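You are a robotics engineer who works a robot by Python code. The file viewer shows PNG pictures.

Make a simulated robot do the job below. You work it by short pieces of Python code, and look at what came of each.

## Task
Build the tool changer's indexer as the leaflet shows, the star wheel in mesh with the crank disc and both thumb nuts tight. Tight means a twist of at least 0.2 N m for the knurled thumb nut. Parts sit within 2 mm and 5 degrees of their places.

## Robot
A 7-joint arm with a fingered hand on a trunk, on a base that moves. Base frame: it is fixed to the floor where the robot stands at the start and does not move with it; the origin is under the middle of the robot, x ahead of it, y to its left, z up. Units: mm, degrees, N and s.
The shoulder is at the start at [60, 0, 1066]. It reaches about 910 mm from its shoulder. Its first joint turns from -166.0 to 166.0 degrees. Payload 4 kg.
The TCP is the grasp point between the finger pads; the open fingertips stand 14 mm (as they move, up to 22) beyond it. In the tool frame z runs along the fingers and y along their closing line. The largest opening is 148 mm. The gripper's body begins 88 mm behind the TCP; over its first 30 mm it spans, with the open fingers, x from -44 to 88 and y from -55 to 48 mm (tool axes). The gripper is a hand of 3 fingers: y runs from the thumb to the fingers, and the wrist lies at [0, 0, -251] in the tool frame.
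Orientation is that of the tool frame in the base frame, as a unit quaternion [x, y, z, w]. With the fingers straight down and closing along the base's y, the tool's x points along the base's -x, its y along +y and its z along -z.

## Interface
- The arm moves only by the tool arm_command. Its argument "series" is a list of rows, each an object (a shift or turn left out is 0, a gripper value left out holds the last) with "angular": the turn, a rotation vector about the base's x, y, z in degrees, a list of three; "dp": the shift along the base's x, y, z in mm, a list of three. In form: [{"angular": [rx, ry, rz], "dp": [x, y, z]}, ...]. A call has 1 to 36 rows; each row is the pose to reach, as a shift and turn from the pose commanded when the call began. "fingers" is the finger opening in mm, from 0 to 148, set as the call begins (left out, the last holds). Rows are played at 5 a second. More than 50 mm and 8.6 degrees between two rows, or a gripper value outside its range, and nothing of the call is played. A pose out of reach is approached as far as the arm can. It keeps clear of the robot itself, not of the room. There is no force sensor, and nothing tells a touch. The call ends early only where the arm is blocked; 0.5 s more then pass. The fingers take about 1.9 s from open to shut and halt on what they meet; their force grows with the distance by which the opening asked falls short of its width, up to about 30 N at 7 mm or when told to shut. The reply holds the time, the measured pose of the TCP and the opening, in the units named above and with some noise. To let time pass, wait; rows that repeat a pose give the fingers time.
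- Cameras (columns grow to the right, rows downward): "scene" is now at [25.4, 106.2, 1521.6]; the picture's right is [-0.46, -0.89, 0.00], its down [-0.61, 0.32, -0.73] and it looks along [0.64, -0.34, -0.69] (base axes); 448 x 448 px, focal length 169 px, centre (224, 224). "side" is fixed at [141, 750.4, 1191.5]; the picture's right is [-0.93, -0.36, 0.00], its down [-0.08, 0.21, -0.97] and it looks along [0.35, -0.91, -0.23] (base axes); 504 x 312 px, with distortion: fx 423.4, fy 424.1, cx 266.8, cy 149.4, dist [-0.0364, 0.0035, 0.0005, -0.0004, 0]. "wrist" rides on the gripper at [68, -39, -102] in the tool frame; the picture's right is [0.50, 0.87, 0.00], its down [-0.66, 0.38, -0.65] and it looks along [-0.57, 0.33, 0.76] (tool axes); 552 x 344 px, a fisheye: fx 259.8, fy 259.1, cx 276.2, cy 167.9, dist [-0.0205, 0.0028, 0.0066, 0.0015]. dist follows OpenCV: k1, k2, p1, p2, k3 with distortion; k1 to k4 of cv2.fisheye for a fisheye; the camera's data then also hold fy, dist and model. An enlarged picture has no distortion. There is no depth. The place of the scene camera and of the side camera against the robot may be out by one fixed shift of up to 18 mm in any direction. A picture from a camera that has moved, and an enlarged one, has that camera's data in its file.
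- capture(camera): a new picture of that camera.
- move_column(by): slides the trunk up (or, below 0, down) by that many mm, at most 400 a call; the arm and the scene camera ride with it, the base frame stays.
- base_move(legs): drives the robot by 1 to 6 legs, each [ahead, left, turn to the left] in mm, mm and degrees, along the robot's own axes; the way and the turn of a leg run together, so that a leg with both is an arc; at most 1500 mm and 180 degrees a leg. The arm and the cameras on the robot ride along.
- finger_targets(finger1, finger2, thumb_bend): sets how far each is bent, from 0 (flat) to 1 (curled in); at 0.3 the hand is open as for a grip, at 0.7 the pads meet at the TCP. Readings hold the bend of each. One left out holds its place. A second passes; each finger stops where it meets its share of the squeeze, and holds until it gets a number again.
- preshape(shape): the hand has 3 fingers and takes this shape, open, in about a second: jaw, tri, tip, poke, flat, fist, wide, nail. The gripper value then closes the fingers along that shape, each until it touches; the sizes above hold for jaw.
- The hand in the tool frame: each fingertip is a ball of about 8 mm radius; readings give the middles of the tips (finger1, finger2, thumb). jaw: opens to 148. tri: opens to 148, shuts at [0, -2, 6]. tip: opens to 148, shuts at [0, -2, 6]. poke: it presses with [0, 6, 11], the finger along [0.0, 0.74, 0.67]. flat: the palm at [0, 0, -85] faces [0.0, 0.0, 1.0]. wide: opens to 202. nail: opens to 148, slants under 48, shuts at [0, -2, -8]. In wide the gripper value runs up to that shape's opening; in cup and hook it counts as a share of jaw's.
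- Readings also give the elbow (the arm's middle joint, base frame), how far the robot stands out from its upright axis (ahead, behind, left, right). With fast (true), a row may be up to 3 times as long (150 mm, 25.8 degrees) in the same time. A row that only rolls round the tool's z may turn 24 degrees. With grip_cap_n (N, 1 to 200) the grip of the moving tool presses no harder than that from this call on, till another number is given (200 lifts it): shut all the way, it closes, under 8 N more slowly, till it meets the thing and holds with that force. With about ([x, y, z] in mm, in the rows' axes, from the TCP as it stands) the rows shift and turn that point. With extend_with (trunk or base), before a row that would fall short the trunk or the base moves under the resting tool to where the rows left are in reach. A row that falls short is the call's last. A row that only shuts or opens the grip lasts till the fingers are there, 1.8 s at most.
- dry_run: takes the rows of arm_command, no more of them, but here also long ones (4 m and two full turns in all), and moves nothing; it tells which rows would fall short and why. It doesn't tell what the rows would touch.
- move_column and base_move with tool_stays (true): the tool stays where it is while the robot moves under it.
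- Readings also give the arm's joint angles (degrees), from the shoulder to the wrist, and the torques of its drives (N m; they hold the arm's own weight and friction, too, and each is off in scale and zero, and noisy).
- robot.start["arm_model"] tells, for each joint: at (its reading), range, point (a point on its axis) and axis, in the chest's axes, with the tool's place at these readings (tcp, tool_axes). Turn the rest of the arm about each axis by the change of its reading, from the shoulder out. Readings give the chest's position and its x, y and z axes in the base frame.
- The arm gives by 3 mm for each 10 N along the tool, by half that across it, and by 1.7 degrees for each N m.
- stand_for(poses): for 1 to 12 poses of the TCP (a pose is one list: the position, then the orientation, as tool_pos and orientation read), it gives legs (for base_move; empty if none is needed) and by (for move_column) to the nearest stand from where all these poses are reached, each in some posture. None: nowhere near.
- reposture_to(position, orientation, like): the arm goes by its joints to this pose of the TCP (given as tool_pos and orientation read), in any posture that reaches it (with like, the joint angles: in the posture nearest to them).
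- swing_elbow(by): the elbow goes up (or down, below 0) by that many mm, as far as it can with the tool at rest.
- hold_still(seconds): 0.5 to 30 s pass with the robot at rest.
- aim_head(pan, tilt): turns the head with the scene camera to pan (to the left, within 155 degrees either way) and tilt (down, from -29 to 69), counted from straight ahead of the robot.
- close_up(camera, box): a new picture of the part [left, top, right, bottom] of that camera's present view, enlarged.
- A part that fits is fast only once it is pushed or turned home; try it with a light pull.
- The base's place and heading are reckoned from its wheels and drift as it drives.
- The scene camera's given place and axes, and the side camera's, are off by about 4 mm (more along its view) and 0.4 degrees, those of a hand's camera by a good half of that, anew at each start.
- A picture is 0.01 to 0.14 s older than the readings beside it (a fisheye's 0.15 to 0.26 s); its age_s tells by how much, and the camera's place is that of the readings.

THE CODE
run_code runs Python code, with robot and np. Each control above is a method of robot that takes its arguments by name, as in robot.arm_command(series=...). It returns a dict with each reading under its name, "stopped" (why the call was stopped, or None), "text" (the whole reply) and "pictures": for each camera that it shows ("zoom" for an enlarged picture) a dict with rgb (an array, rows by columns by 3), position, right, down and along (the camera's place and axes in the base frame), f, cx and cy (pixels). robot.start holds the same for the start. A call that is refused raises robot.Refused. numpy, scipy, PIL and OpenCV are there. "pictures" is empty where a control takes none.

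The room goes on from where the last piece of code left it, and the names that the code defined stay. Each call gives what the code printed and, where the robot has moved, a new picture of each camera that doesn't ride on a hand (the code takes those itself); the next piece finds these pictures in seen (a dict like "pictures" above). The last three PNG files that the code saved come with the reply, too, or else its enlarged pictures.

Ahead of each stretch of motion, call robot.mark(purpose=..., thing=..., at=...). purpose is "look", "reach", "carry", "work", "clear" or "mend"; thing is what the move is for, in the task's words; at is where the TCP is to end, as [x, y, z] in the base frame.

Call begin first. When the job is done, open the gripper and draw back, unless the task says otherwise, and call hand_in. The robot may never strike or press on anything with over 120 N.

Request:
begin()

```text
The code runs in /workdir/runs/start0.
clock: 0.0
tool_pos: [161.6, -279.2, 1164.4]
orientation: [0.0, 1.0, 0.0, 0.0]
opening: 148.0
shape: jaw
bend: [0.3, 0.3, 0.3]
fingertips: [[70.9, 40.6, 6.3], [-70.9, 40.5, 6.8], [-0.4, -82.2, 5.7]]
joint angles: [5.0, -19.7, -48.7, 105.2, -14.7, 88.2, -141.4]
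joint torques: [-0.22, 0.07, 2.17, -5.86, -0.08, -0.01, 0.02]
elbow: [-35.9, -17.5, 1391.7]
trunk travel left (down, up): [-501.0, 89.0]
robot x, y, heading: [0.9, -3.2, -0.2]
stands out: [261.0, 285.0, 306.0, 370.0]
chest position: [0.5, -0.5, 1064.3]
chest axes: [[1.0, 0.0, 0.0001], [0.0, 1.0, 0.0], [-0.0001, 0.0, 1.0]]
head pan, tilt: [-27.6, 43.5]
at 0 s; pictures: scene, side
```

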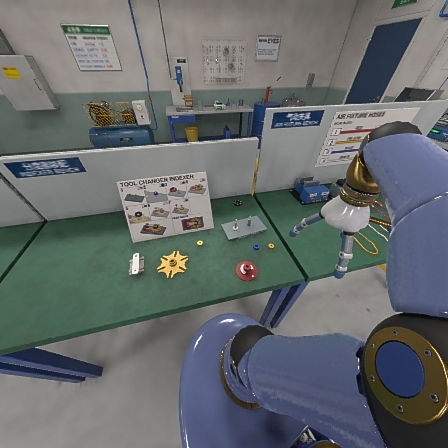

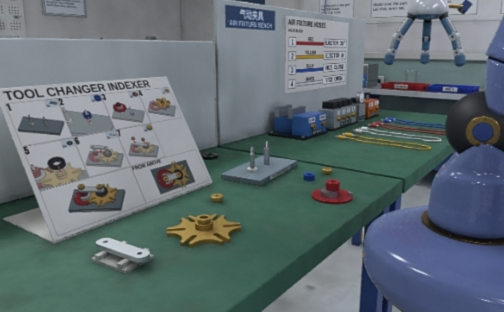

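```python
import numpy as np, json
from PIL import Image
print(robot.start.keys())
for k,v in robot.start.items():
    if k not in('pictures','text'): print(k,v)
for c,p in robot.start['pictures'].items():
    print(c,{k:v for k,v in p.items() if k!='rgb'})
r=robot.close_up(camera='side',box=[0,70,220,245])
z=r['pictures']['zoom']; print({k:(v if k!='rgb' else v.shape) for k,v in z.items()})
Image.fromarray(z['rgb']).save('a.png')
r=robot.close_up(camera='scene',box=[112,165,222,250])
z=r['pictures']['zoom']; print({k:(v if k!='rgb' else v.shape) for k,v in z.items()})
Image.fromarray(z['rgb']).save('b.png')
r=robot.close_up(camera='scene',box=[115,185,295,295])
z=r['pictures']['zoom']; print({k:(v if k!='rgb' else v.shape) for k,v in z.items()})
Image.fromarray(z['rgb']).save('c.png')
```

```text
dict_keys(['stopped', 'text', 'clock', 'tool_pos', 'orientation', 'opening', 'shape', 'bend', 'fingertips', 'joint angles', 'joint torques', 'elbow', 'trunk travel left (down, up)', 'robot x, y, heading', 'stands out', 'chest position', 'chest axes', 'head pan, tilt', 'pictures', 'arm_model'])
stopped None
clock 0.0
tool_pos [161.6, -279.2, 1164.4]
orientation [0.0, 1.0, 0.0, 0.0]
opening 148.0
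shape jaw
bend [0.3, 0.3, 0.3]
fingertips [[70.9, 40.6, 6.3], [-70.9, 40.5, 6.8], [-0.4, -82.2, 5.7]]
joint angles [5.0, -19.7, -48.7, 105.2, -14.7, 88.2, -141.4]
joint torques [-0.22, 0.07, 2.17, -5.86, -0.08, -0.01, 0.02]
elbow [-35.9, -17.5, 1391.7]
trunk travel left (down, up) [-501.0, 89.0]
robot x, y, heading [0.9, -3.2, -0.2]
stands out [261.0, 285.0, 306.0, 370.0]
chest position [0.5, -0.5, 1064.3]
chest axes [[1.0, 0.0, 0.0001], [0.0, 1.0, 0.0], [-0.0001, 0.0, 1.0]]
head pan, tilt [-27.6, 43.5]
arm_model {'at': [4.96, -19.73, -48.65, 105.22, -14.68, 88.17, -141.41], 'range': [[-164.0, 164.0], [-84.0, 118.0], [-147.0, 147.0], [2.0, 147.0], [-164.0, 164.0], [-115.0, 115.0], [-172.0, 172.0]], 'point': [[60.1, 0.0, -161.7], [60.1, 0.0, 0.2], [26.1, 2.9, 95.2], [-32.9, -19.5, 325.2], [25.1, -107.0, 357.2], [162.2, -278.8, 350.2], [162.2, -278.8, 280.2]], 'axis': [[-0.0001, 0.0, -1.0], [0.0864, 0.9963, 0.0], [-0.3362, 0.0291, 0.9413], [0.7611, 0.5971, 0.2534], [0.6235, -0.7812, -0.032], [0.7816, 0.6238, 0.0], [0.0, 0.0, -1.0]], 'slides': [False, False, False, False, False, False, False], 'tcp': [162.2, -278.8, 99.5], 'tool_axes': [[-1.0, 0.0, 0.0], [0.0, 1.0, 0.0], [0.0, 0.0, -1.0]]}
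scene {'position': array([  25.4,  106.2, 1521.6]), 'right': array([-0.4638, -0.8859,  0.    ]), 'down': array([-0.6094,  0.3191, -0.7258]), 'along': array([ 0.643 , -0.3366, -0.6879]), 'f': 169.1, 'cx': 224.0, 'cy': 224.0, 'age_s': 0.042}
wrist {'position': array([  94.5, -318. , 1265.9]), 'right': array([-5.002e-01,  8.659e-01, -8.000e-04]), 'down': array([0.6539, 0.3784, 0.6552]), 'along': array([ 0.5676,  0.3272, -0.7555]), 'f': 259.8, 'cx': 276.2, 'cy': 167.9, 'fy': 259.1, 'dist': array([-0.0205,  0.0028,  0.0066,  0.0015]), 'model': 'fisheye', 'age_s': 0.185}
side {'position': array([ 141. ,  750.4, 1191.5]), 'right': array([-0.9332, -0.3593,  0.    ]), 'down': array([-0.0818,  0.2125, -0.9737]), 'along': array([ 0.3498, -0.9087, -0.2276]), 'f': 423.4, 'cx': 266.8, 'cy': 149.4, 'fy': 424.1, 'dist': array([-0.0364,  0.0035,  0.0005, -0.0004,  0.    ]), 'model': 'radial', 'age_s': 0.106}
{'position': array([ 141. ,  750.4, 1191.5]), 'right': array([-0.9332, -0.3593,  0.    ]), 'down': array([-0.0818,  0.2125, -0.9737]), 'along': array([ 0.3498, -0.9087, -0.2276]), 'f': 745.8, 'cx': 481.3, 'cy': 141.8, 'age_s': 0.106, 'rgb': (313, 504, 3)}
{'position': array([  25.4,  106.2, 1521.6]), 'right': array([-0.4638, -0.8859,  0.    ]), 'down': array([-0.6094,  0.3191, -0.7258]), 'along': array([ 0.643 , -0.3366, -0.6879]), 'f': 688.7, 'cx': 456.1, 'cy': 291.2, 'age_s': 0.042, 'rgb': (448, 448, 3)}
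{'position': array([  25.4,  106.2, 1521.6]), 'right': array([-0.4638, -0.8859,  0.    ]), 'down': array([-0.6094,  0.3191, -0.7258]), 'along': array([ 0.643 , -0.3366, -0.6879]), 'f': 420.9, 'cx': 271.3, 'cy': 184.2, 'age_s': 0.042, 'rgb': (448, 448, 3)}
at 0 s; pictures: a.png, b.png, c.png
```

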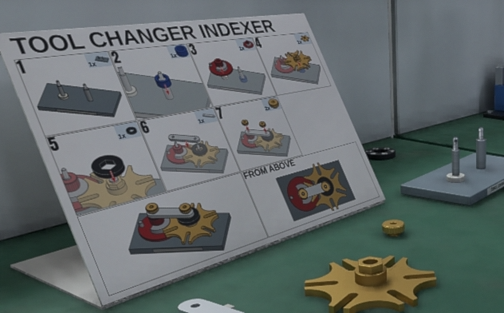

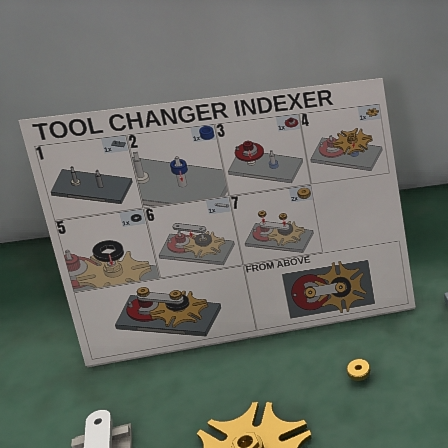

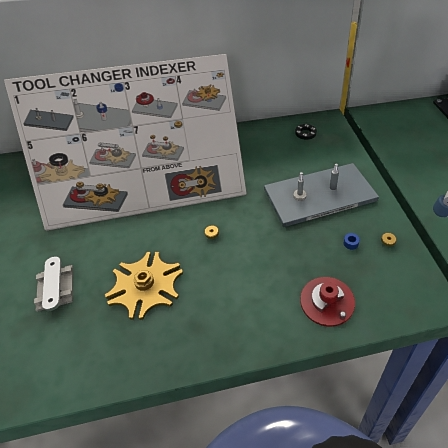

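```python
def zoom(cam,box,name=None,scale=2):
    r=robot.close_up(camera=cam,box=[float(b) for b in box])
    z=r['pictures']['zoom']
    if name:
        im=Image.fromarray(z['rgb']); im=im.resize((im.width*scale,im.height*scale),Image.LANCZOS); im.save(name)
    return z
z=zoom('scene',[118,183,168,233],'a.png'); print(z['f'])
z=zoom('scene',[160,177,210,227],'b.png')
z=zoom('scene',[130,200,214,244],'c.png')
```

```text
1515.2
at 0 s; pictures: a.png, b.png, c.png
```

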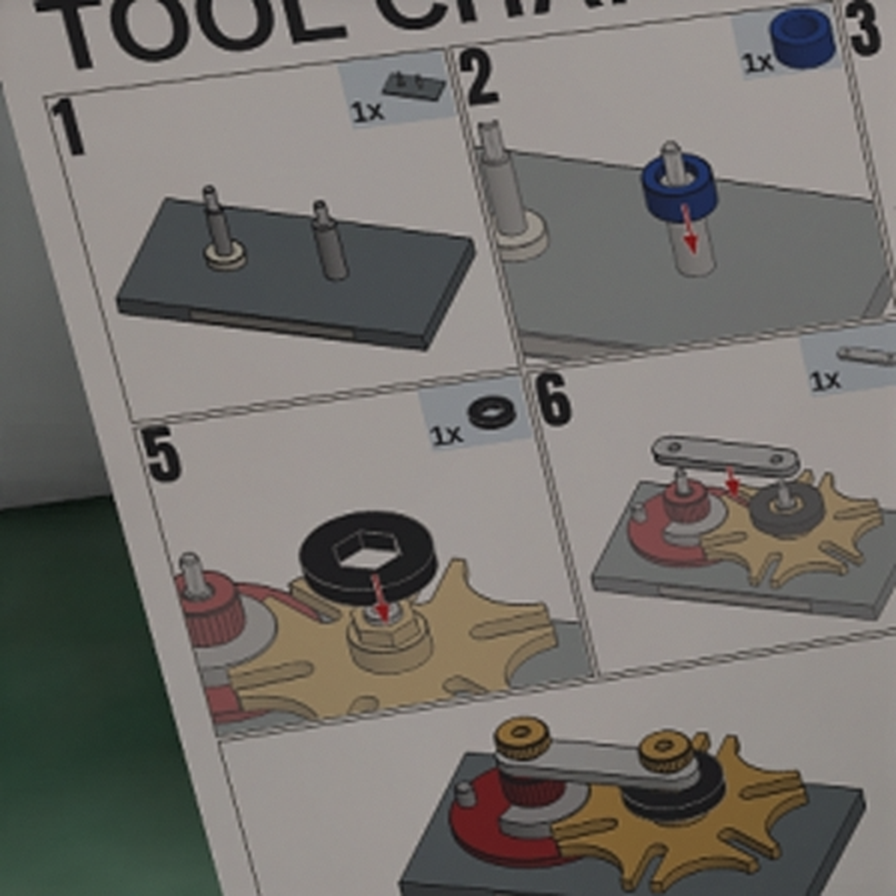

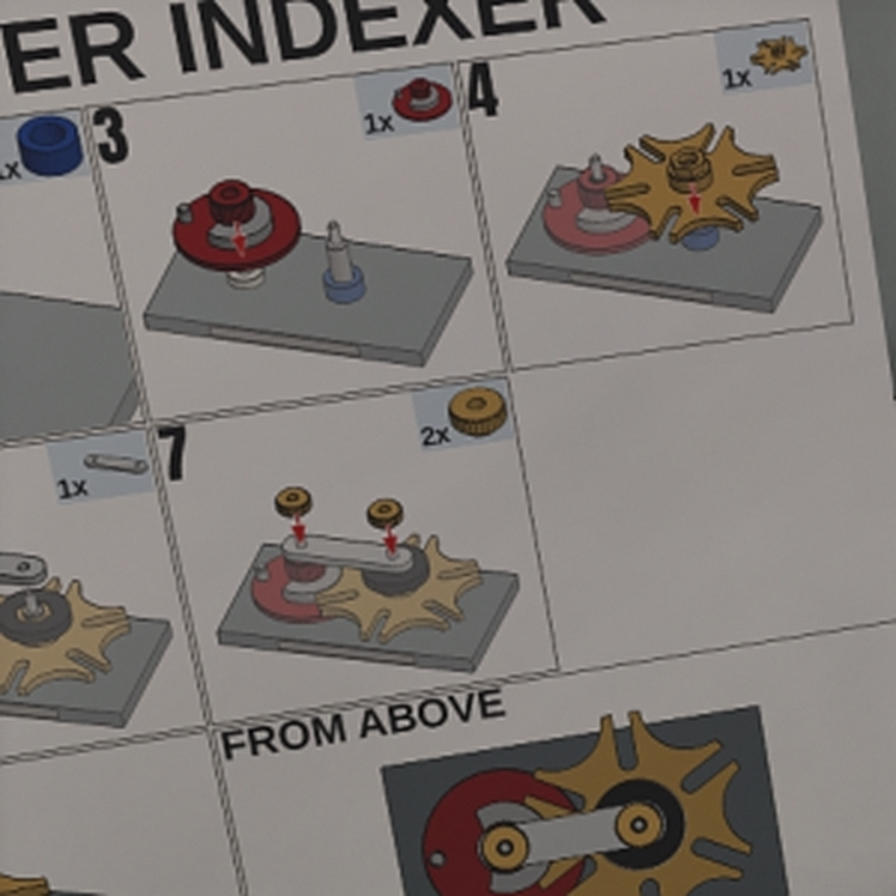

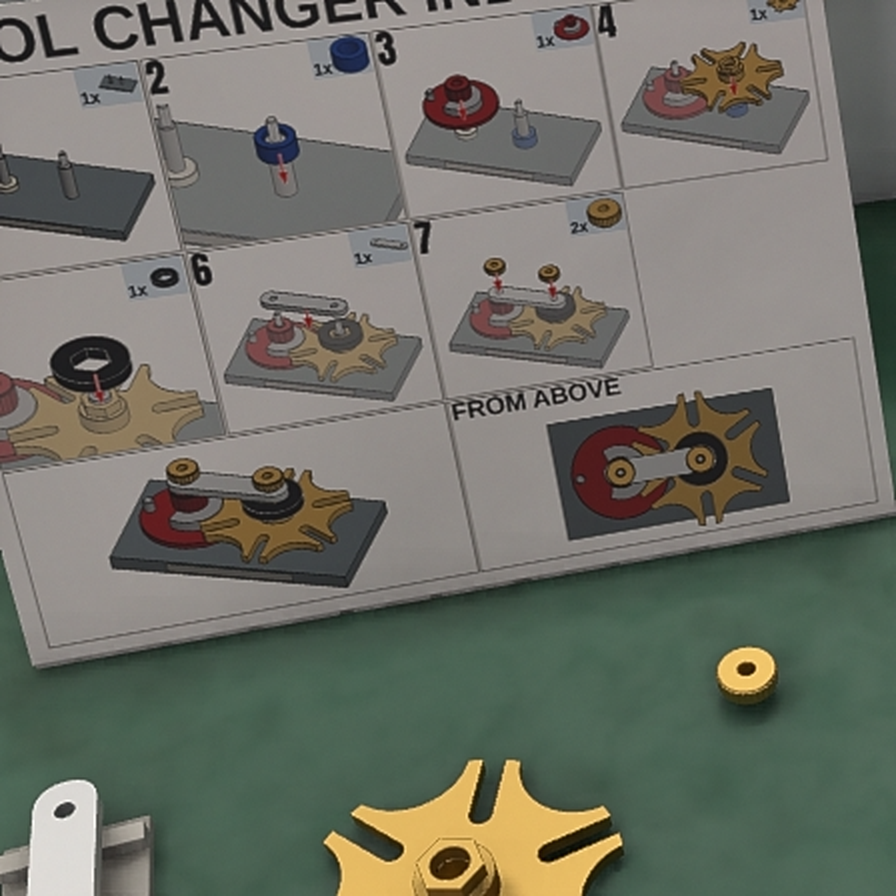

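```python
z=zoom('side',[5,90,105,152],'a.png'); print(z['f'])
z=zoom('side',[85,85,185,147],'b.png')
z=zoom('side',[20,135,120,197],'c.png')
```

```text
2073.4
at 0 s; pictures: a.png, b.png, c.png
```

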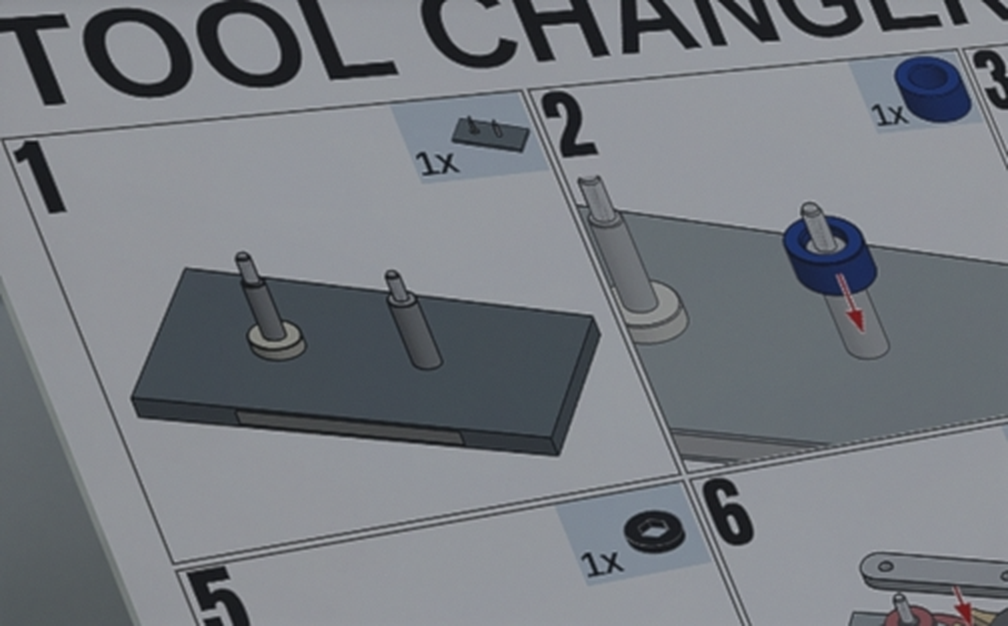

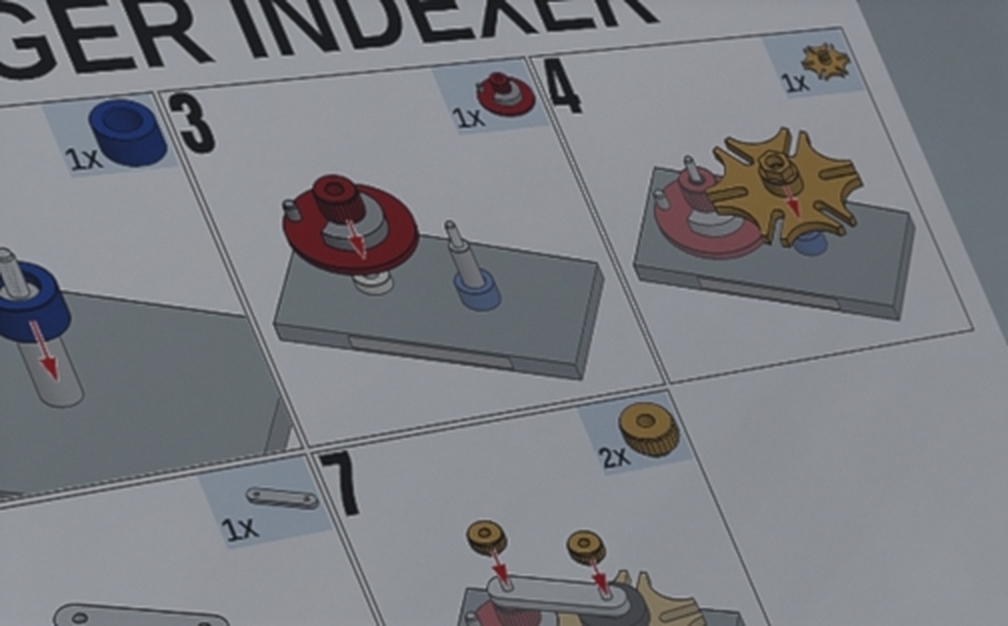

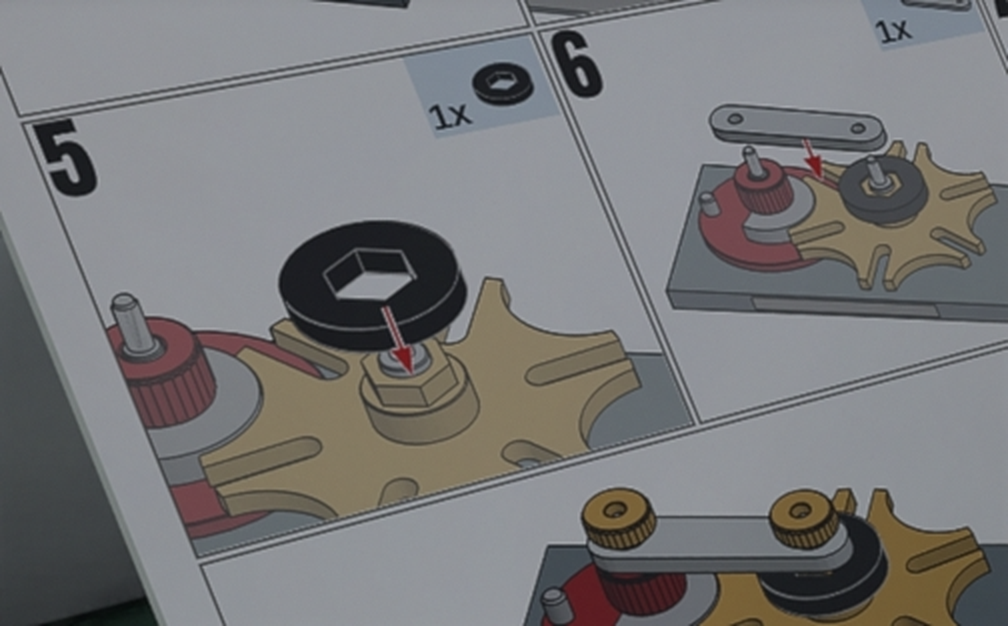

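```python
z=zoom('side',[125,150,205,200],'a.png'); print(z['f'])
z=zoom('scene',[174,208,212,246],'b.png')
z=zoom('side',[55,170,135,220],'c.png')
```

```text
2643.1
at 0 s; pictures: a.png, b.png, c.png
```

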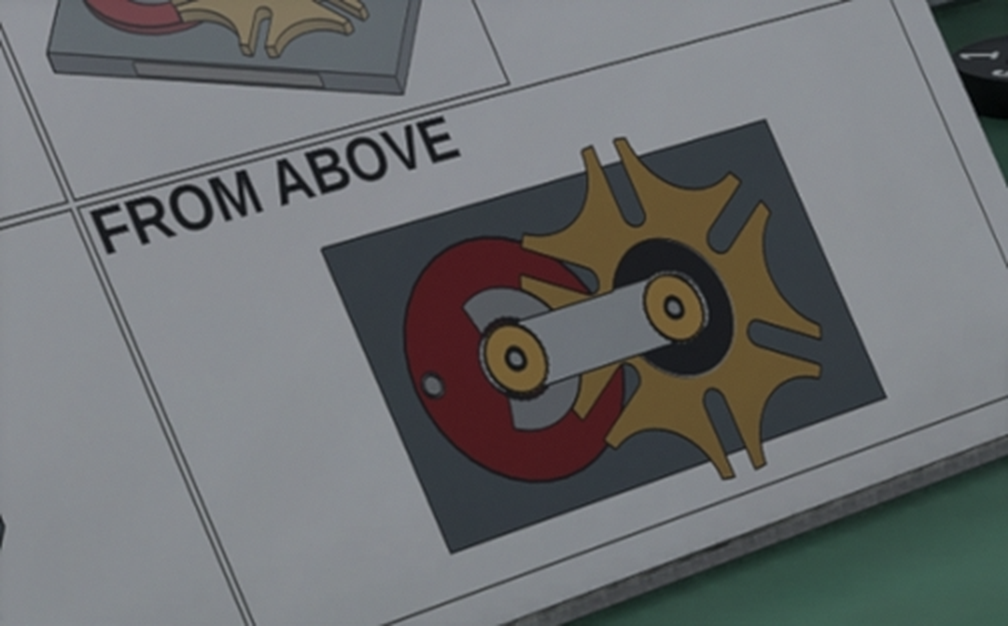

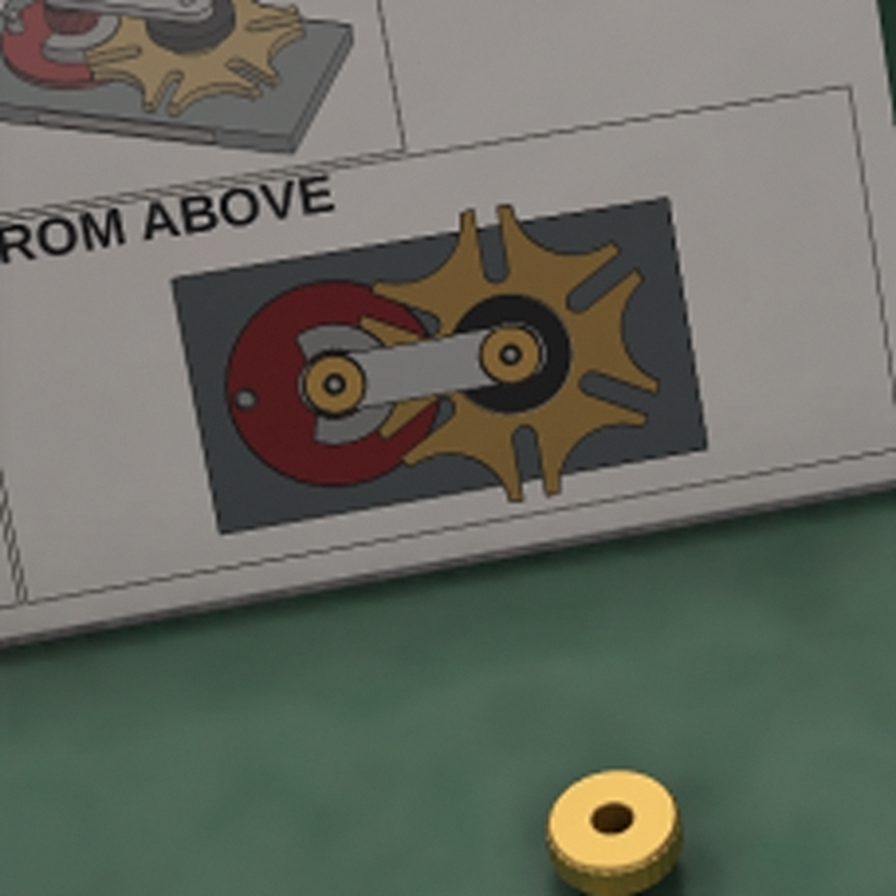

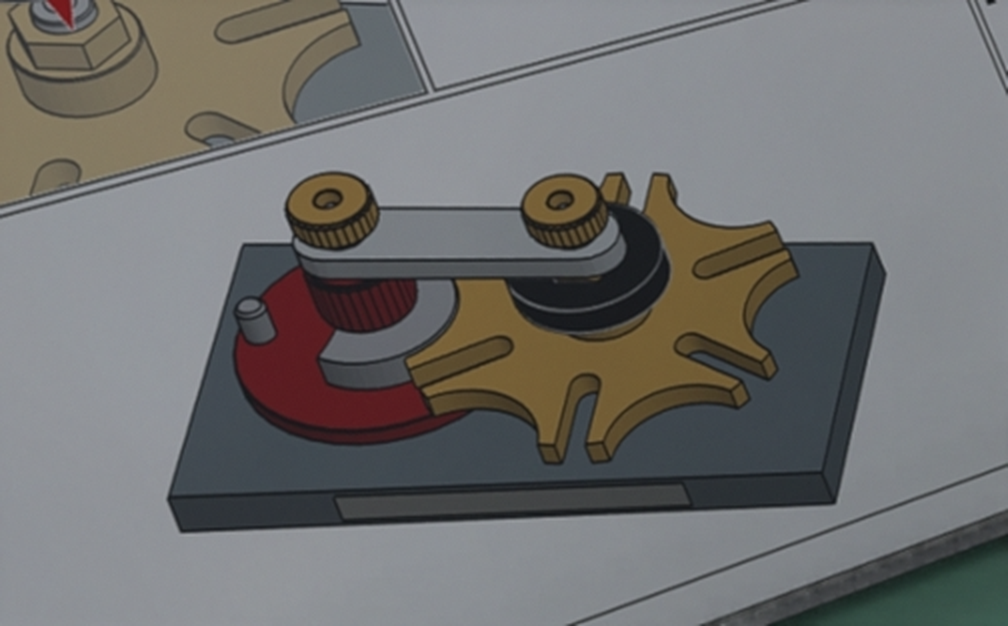

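```python
zs1=zoom('scene',[218,194,278,254],'a.png')
zs2=zoom('scene',[228,238,278,288],'b.png')
zs3=zoom('scene',[122,230,202,310],'c.png')
```

```text
at 0 s; pictures: a.png, b.png, c.png
```

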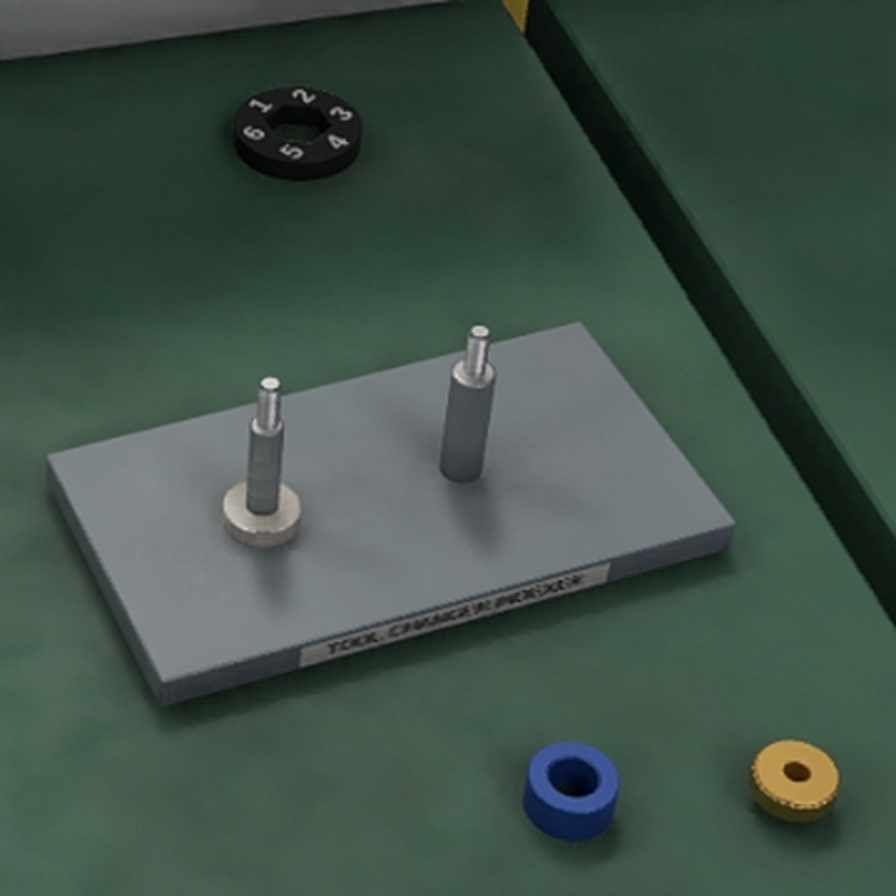

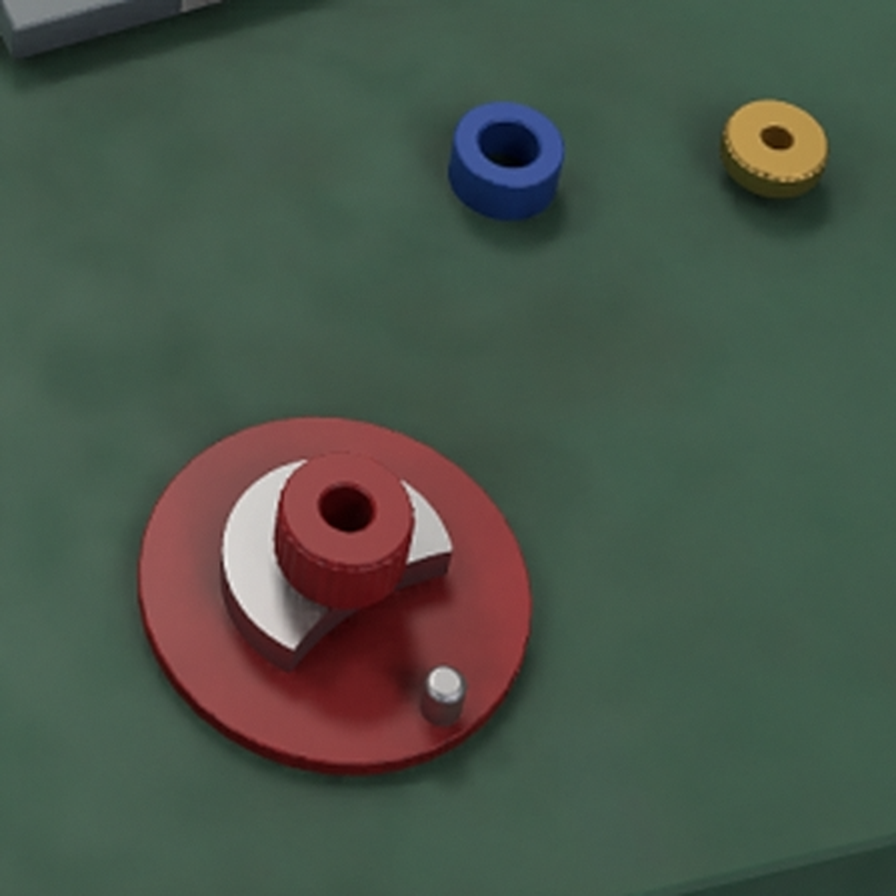

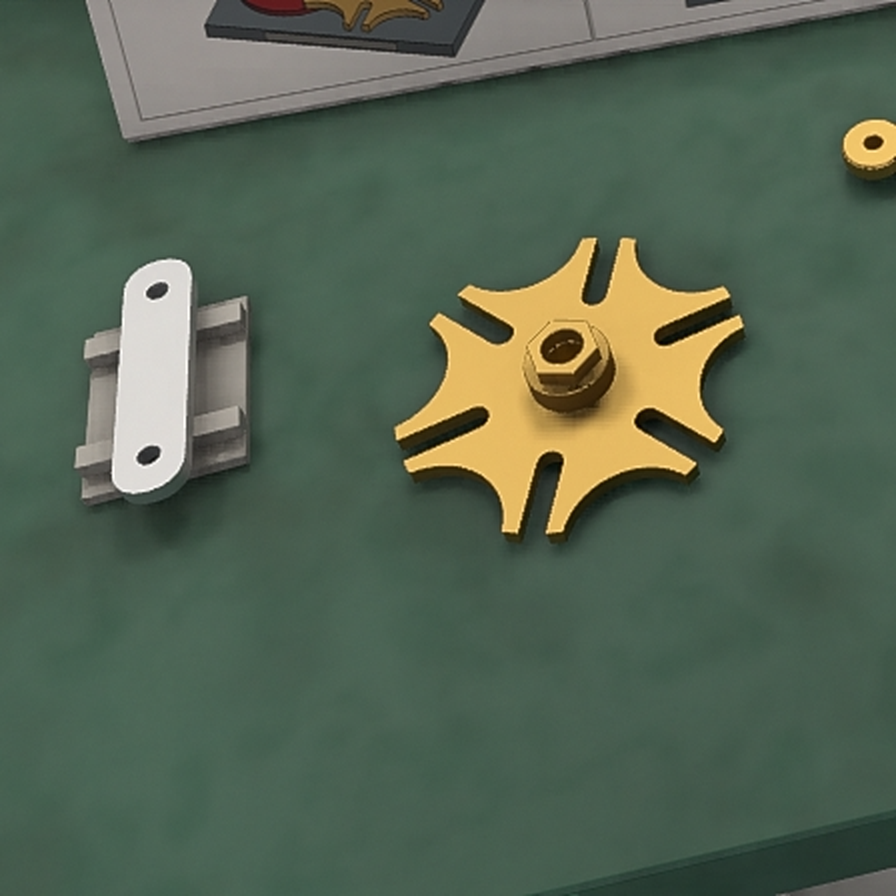

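```python
zd1=zoom('side',[195,130,305,198],'a.png')
zd2=zoom('side',[285,155,365,205],'b.png')
zd3=zoom('side',[85,180,250,282],'c.png')
```

```text
at 0 s; pictures: a.png, b.png, c.png
```

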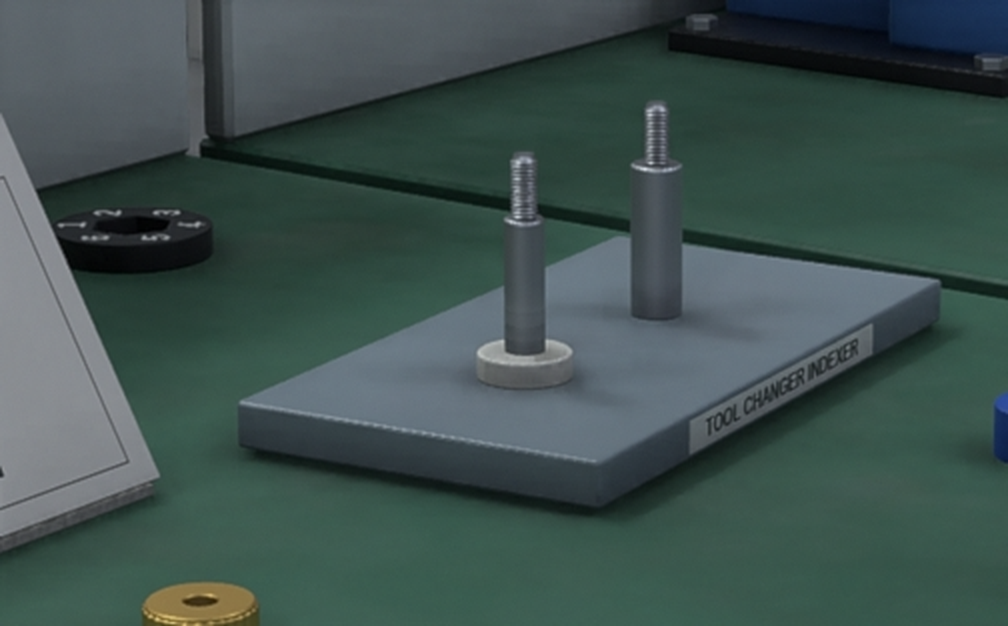

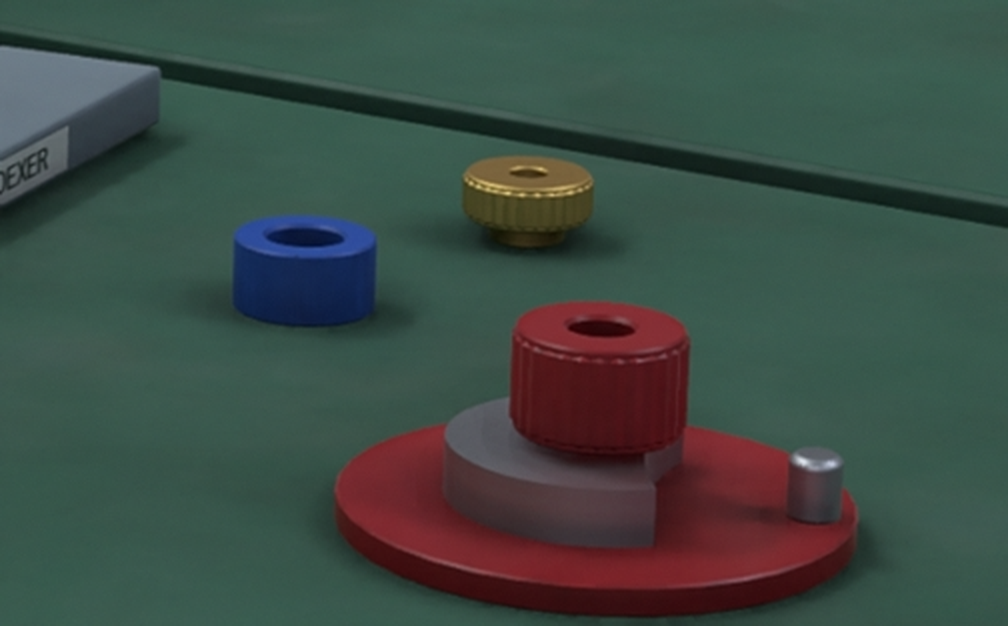

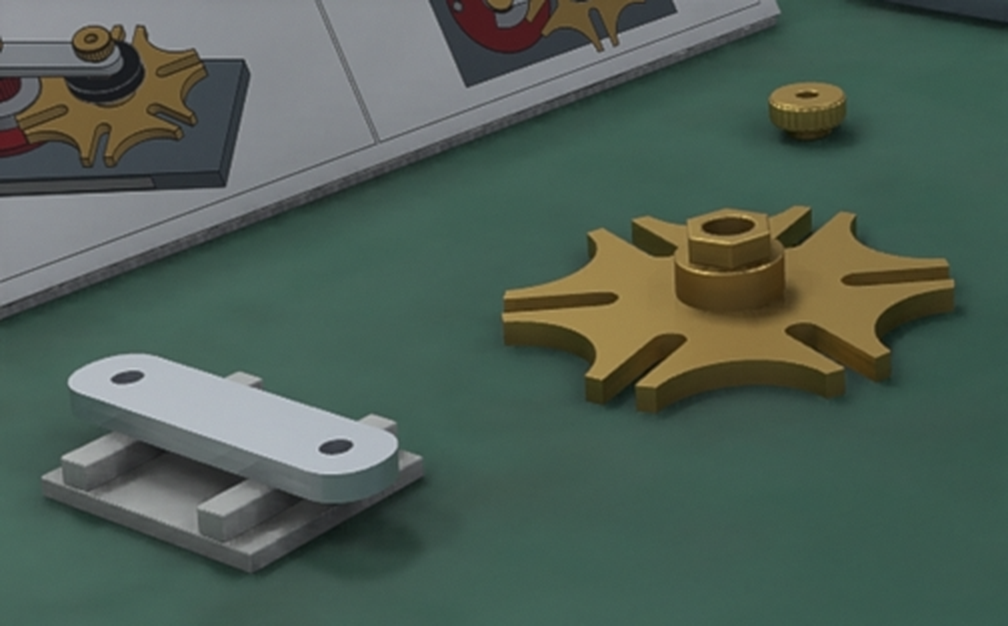

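```python
import cv2
from scipy.spatial.transform import Rotation as Rot
from scipy.optimize import least_squares
def ray(c,u,v):
    f=c['f']; fy=c.get('fy',f)
    x=(u-c['cx'])/f; y=(v-c['cy'])/fy
    m=c.get('model')
    if m=='fisheye':
        p=cv2.fisheye.undistortPoints(np.array([[[x,y]]],float),np.eye(3),np.array(c['dist'],float))[0,0]; x,y=p
    elif m=='radial':
        p=cv2.undistortPoints(np.array([[[x,y]]],float),np.eye(3),np.array(c['dist'],float))[0,0]; x,y=p
    d=x*np.array(c['right'])+y*np.array(c['down'])+np.array(c['along'])
    return np.array(c['position'],float),d/np.linalg.norm(d)
def proj(c,P):
    P=np.atleast_2d(P)-np.array(c['position'])
    X=P@np.array(c['right']);Y=P@np.array(c['down']);Z=P@np.array(c['along'])
    f=c['f']; fy=c.get('fy',f); m=c.get('model')
    if m=='fisheye':
        r=np.hypot(X,Y); th=np.arctan2(r,Z); k=c['dist']
        td=th*(1+k[0]*th**2+k[1]*th**4+k[2]*th**6+k[3]*th**8)
        x=X/np.maximum(r,1e-9)*td; y=Y/np.maximum(r,1e-9)*td
    else:
        x=X/Z;y=Y/Z
        if m=='radial':
            k1,k2,p1,p2,k3=c['dist']; r2=x*x+y*y; s=1+k1*r2+k2*r2**2+k3*r2**3
            x,y=x*s+2*p1*x*y+p2*(r2+2*x*x), y*s+p1*(r2+2*y*y)+2*p2*x*y
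    return np.stack([x*f+c['cx'],y*fy+c['cy']],1)
def tri(rays):
    A=np.zeros((3,3));b=np.zeros(3)
    for o,d in rays:
        M=np.eye(3)-np.outer(d,d);A+=M;b+=M@o
    P=np.linalg.solve(A,b)
    return P,[np.linalg.norm(np.cross(P-o,d)) for o,d in rays]
def onz(c,u,v,z):
    o,d=ray(c,u,v); return o+d*(z-o[2])/d[2]
np.set_printoptions(precision=1,suppress=True)
F={'A':((zs1,270,383),(zd1,524,155)),'B':((zs1,479,331),(zd1,656,103)),
'pBL':((zs1,49,456),(zd1,240,403)),'pFL':((zs1,162,685),(zd1,600,463)),'pFR':((zs1,735,523),(zd1,940,281)),'pBR':((zs1,580,322),(zd1,617,237)),
'dial':((zs1,298,123),(zd1,133,224)),'spacer':((zs2,508,143),(zd2,305,236)),'nut1':((zs2,777,137),(zd2,528,172)),
'crank':((zs2,347,507),(zd2,601,326)),'pin':((zs2,444,681),(zd2,815,455)),
'star':((zs3,561,347),(zd3,729,225)),'h1':((zs3,157,290),(zd3,127,377)),'h2':((zs3,148,455),(zd3,336,446)),'nut2':((zs3,873,142),(zd3,807,94))}
P0={}
for k,v in F.items():
    P,e=tri([ray(c,u/2,w/2) for c,u,w in v]); P0[k]=P; print(k,P,np.round(e,1))
print(np.linalg.norm(P0['A']-P0['B']),np.linalg.norm(P0['h1']-P0['h2']))
```

```text
A [ 564.9 -245.4  945.3] [0.6 0.6]
B [ 554.4 -323.6  945.6] [0.8 0.8]
pBL [ 630.6 -193.2  878.6] [0.8 0.8]
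pFL [ 513.5 -176.2  878.8] [1.1 1.1]
pFR [ 485.3 -395.6  878.7] [0.8 0.8]
pBR [ 602.  -411.5  878.8] [0.9 0.9]
dial [ 769.3 -384.3  874.9] [0.5 0.5]
spacer [ 417.  -275.9  878.5] [0.9 0.9]
nut1 [ 385.3 -342.4  878. ] [1. 1.]
crank [ 330.9 -164.5  901.3] [1.1 1.1]
pin [ 291.7 -167.9  880.4] [1.1 1.1]
star [510.9 110.1 892.5] [0.7 0.7]
h1 [618.9 248.5 885.8] [0.3 0.3]
h2 [540.5 261.4 885.8] [0.5 0.5]
nut2 [563.6 -40.6 878.5] [0.7 0.7]
78.95787701982576 79.45255702154799
at 0 s; pictures: none, as the robot has not moved
```

```python
def zoom_at(cam,P,w,name=None,scale=2,base=None):
    if base is None: base=robot.capture(camera=cam)['pictures'][cam]
    u,v=proj(base,P)[0]
    H,W=base['rgb'].shape[:2]; h=w*H/W
    l=min(max(u-w/2,0),W-w); t=min(max(v-h/2,0),H-h)
    return zoom(cam,[l,t,l+w,t+h],name,scale)
S0=robot.start['pictures']
zA=zoom_at('side',[560,-285,910],56,'a.png',base=S0['side']); print(zA['f'],zA['rgb'].shape)
zB=zoom_at('side',[400,-305,875],44,'b.png',base=S0['side']);print(zB['f'])
zC=zoom_at('side',[511,110,878],84,'c.png',base=S0['side']);print(zC['f'])
for u,v in[(0,355),(150,318),(303,280)]:
    print(onz(S0['scene'],u,v,865))
print(onz(S0['scene'],255,192,865))
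```

```text
3807.6 (313, 504, 3)
4837.9
2530.6
[437.8 675.6 865. ]
[330.6 243.7 865. ]
[ 184.2 -349.9  865. ]
[ 828.4 -560.9  865. ]
at 0 s; pictures: a.png, b.png, c.png
```

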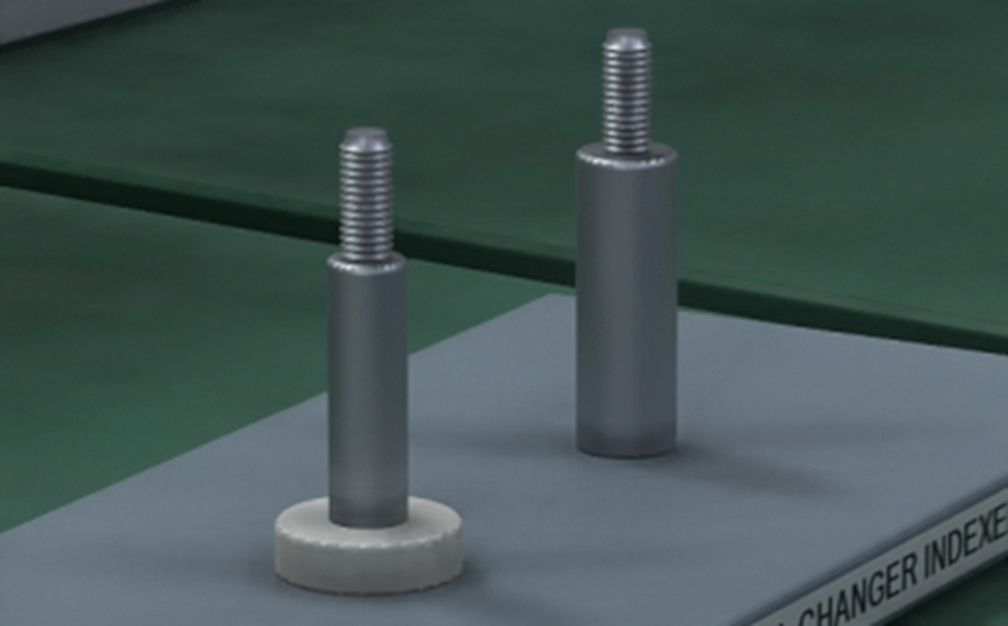

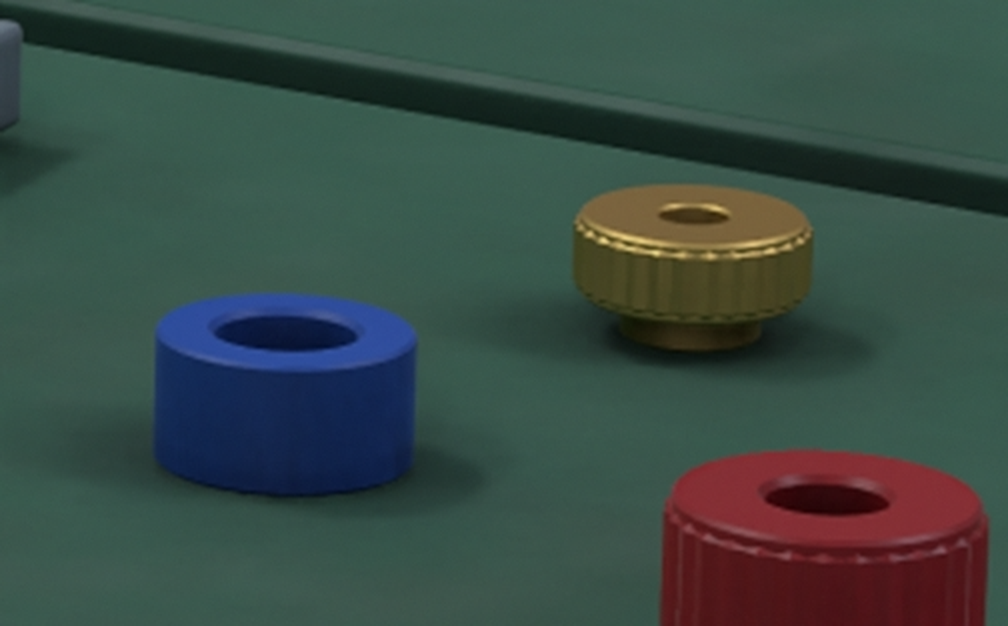

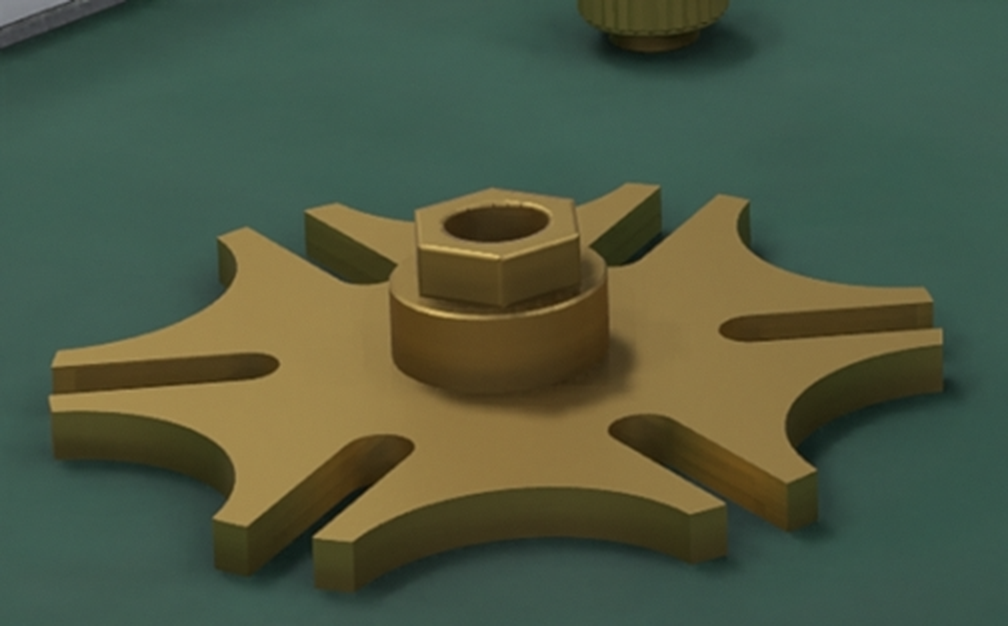

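```python
z1=zoom('scene',[150,250,330,430],'a.png')
z2=zoom('side',[240,150,504,312],'b.png')
im=Image.fromarray(S0['scene']['rgb']).resize((1344,1344),Image.LANCZOS); im.save('c.png')
Q=[0,1,0,0]
for n,p in [('dial',[769,-384,880]),('bridge',[580,255,890]),('B',[554,-324,990]),('crank',[331,-164,900])]:
    r=robot.stand_for(poses=[p+Q]); print(n,r['text'] if isinstance(r,dict) else r)
```

```text
dial legs: [[300.0, 0.0, 0.0]]
by: -200.0
bridge legs: [[75.0, 75.0, 0.0]]
by: 0.0
B legs: [[0.0, -150.0, 0.0]]
by: 0.0
crank legs: []
by: 0.0
at 0 s; pictures: scene, side, a.png, b.png, c.png
```

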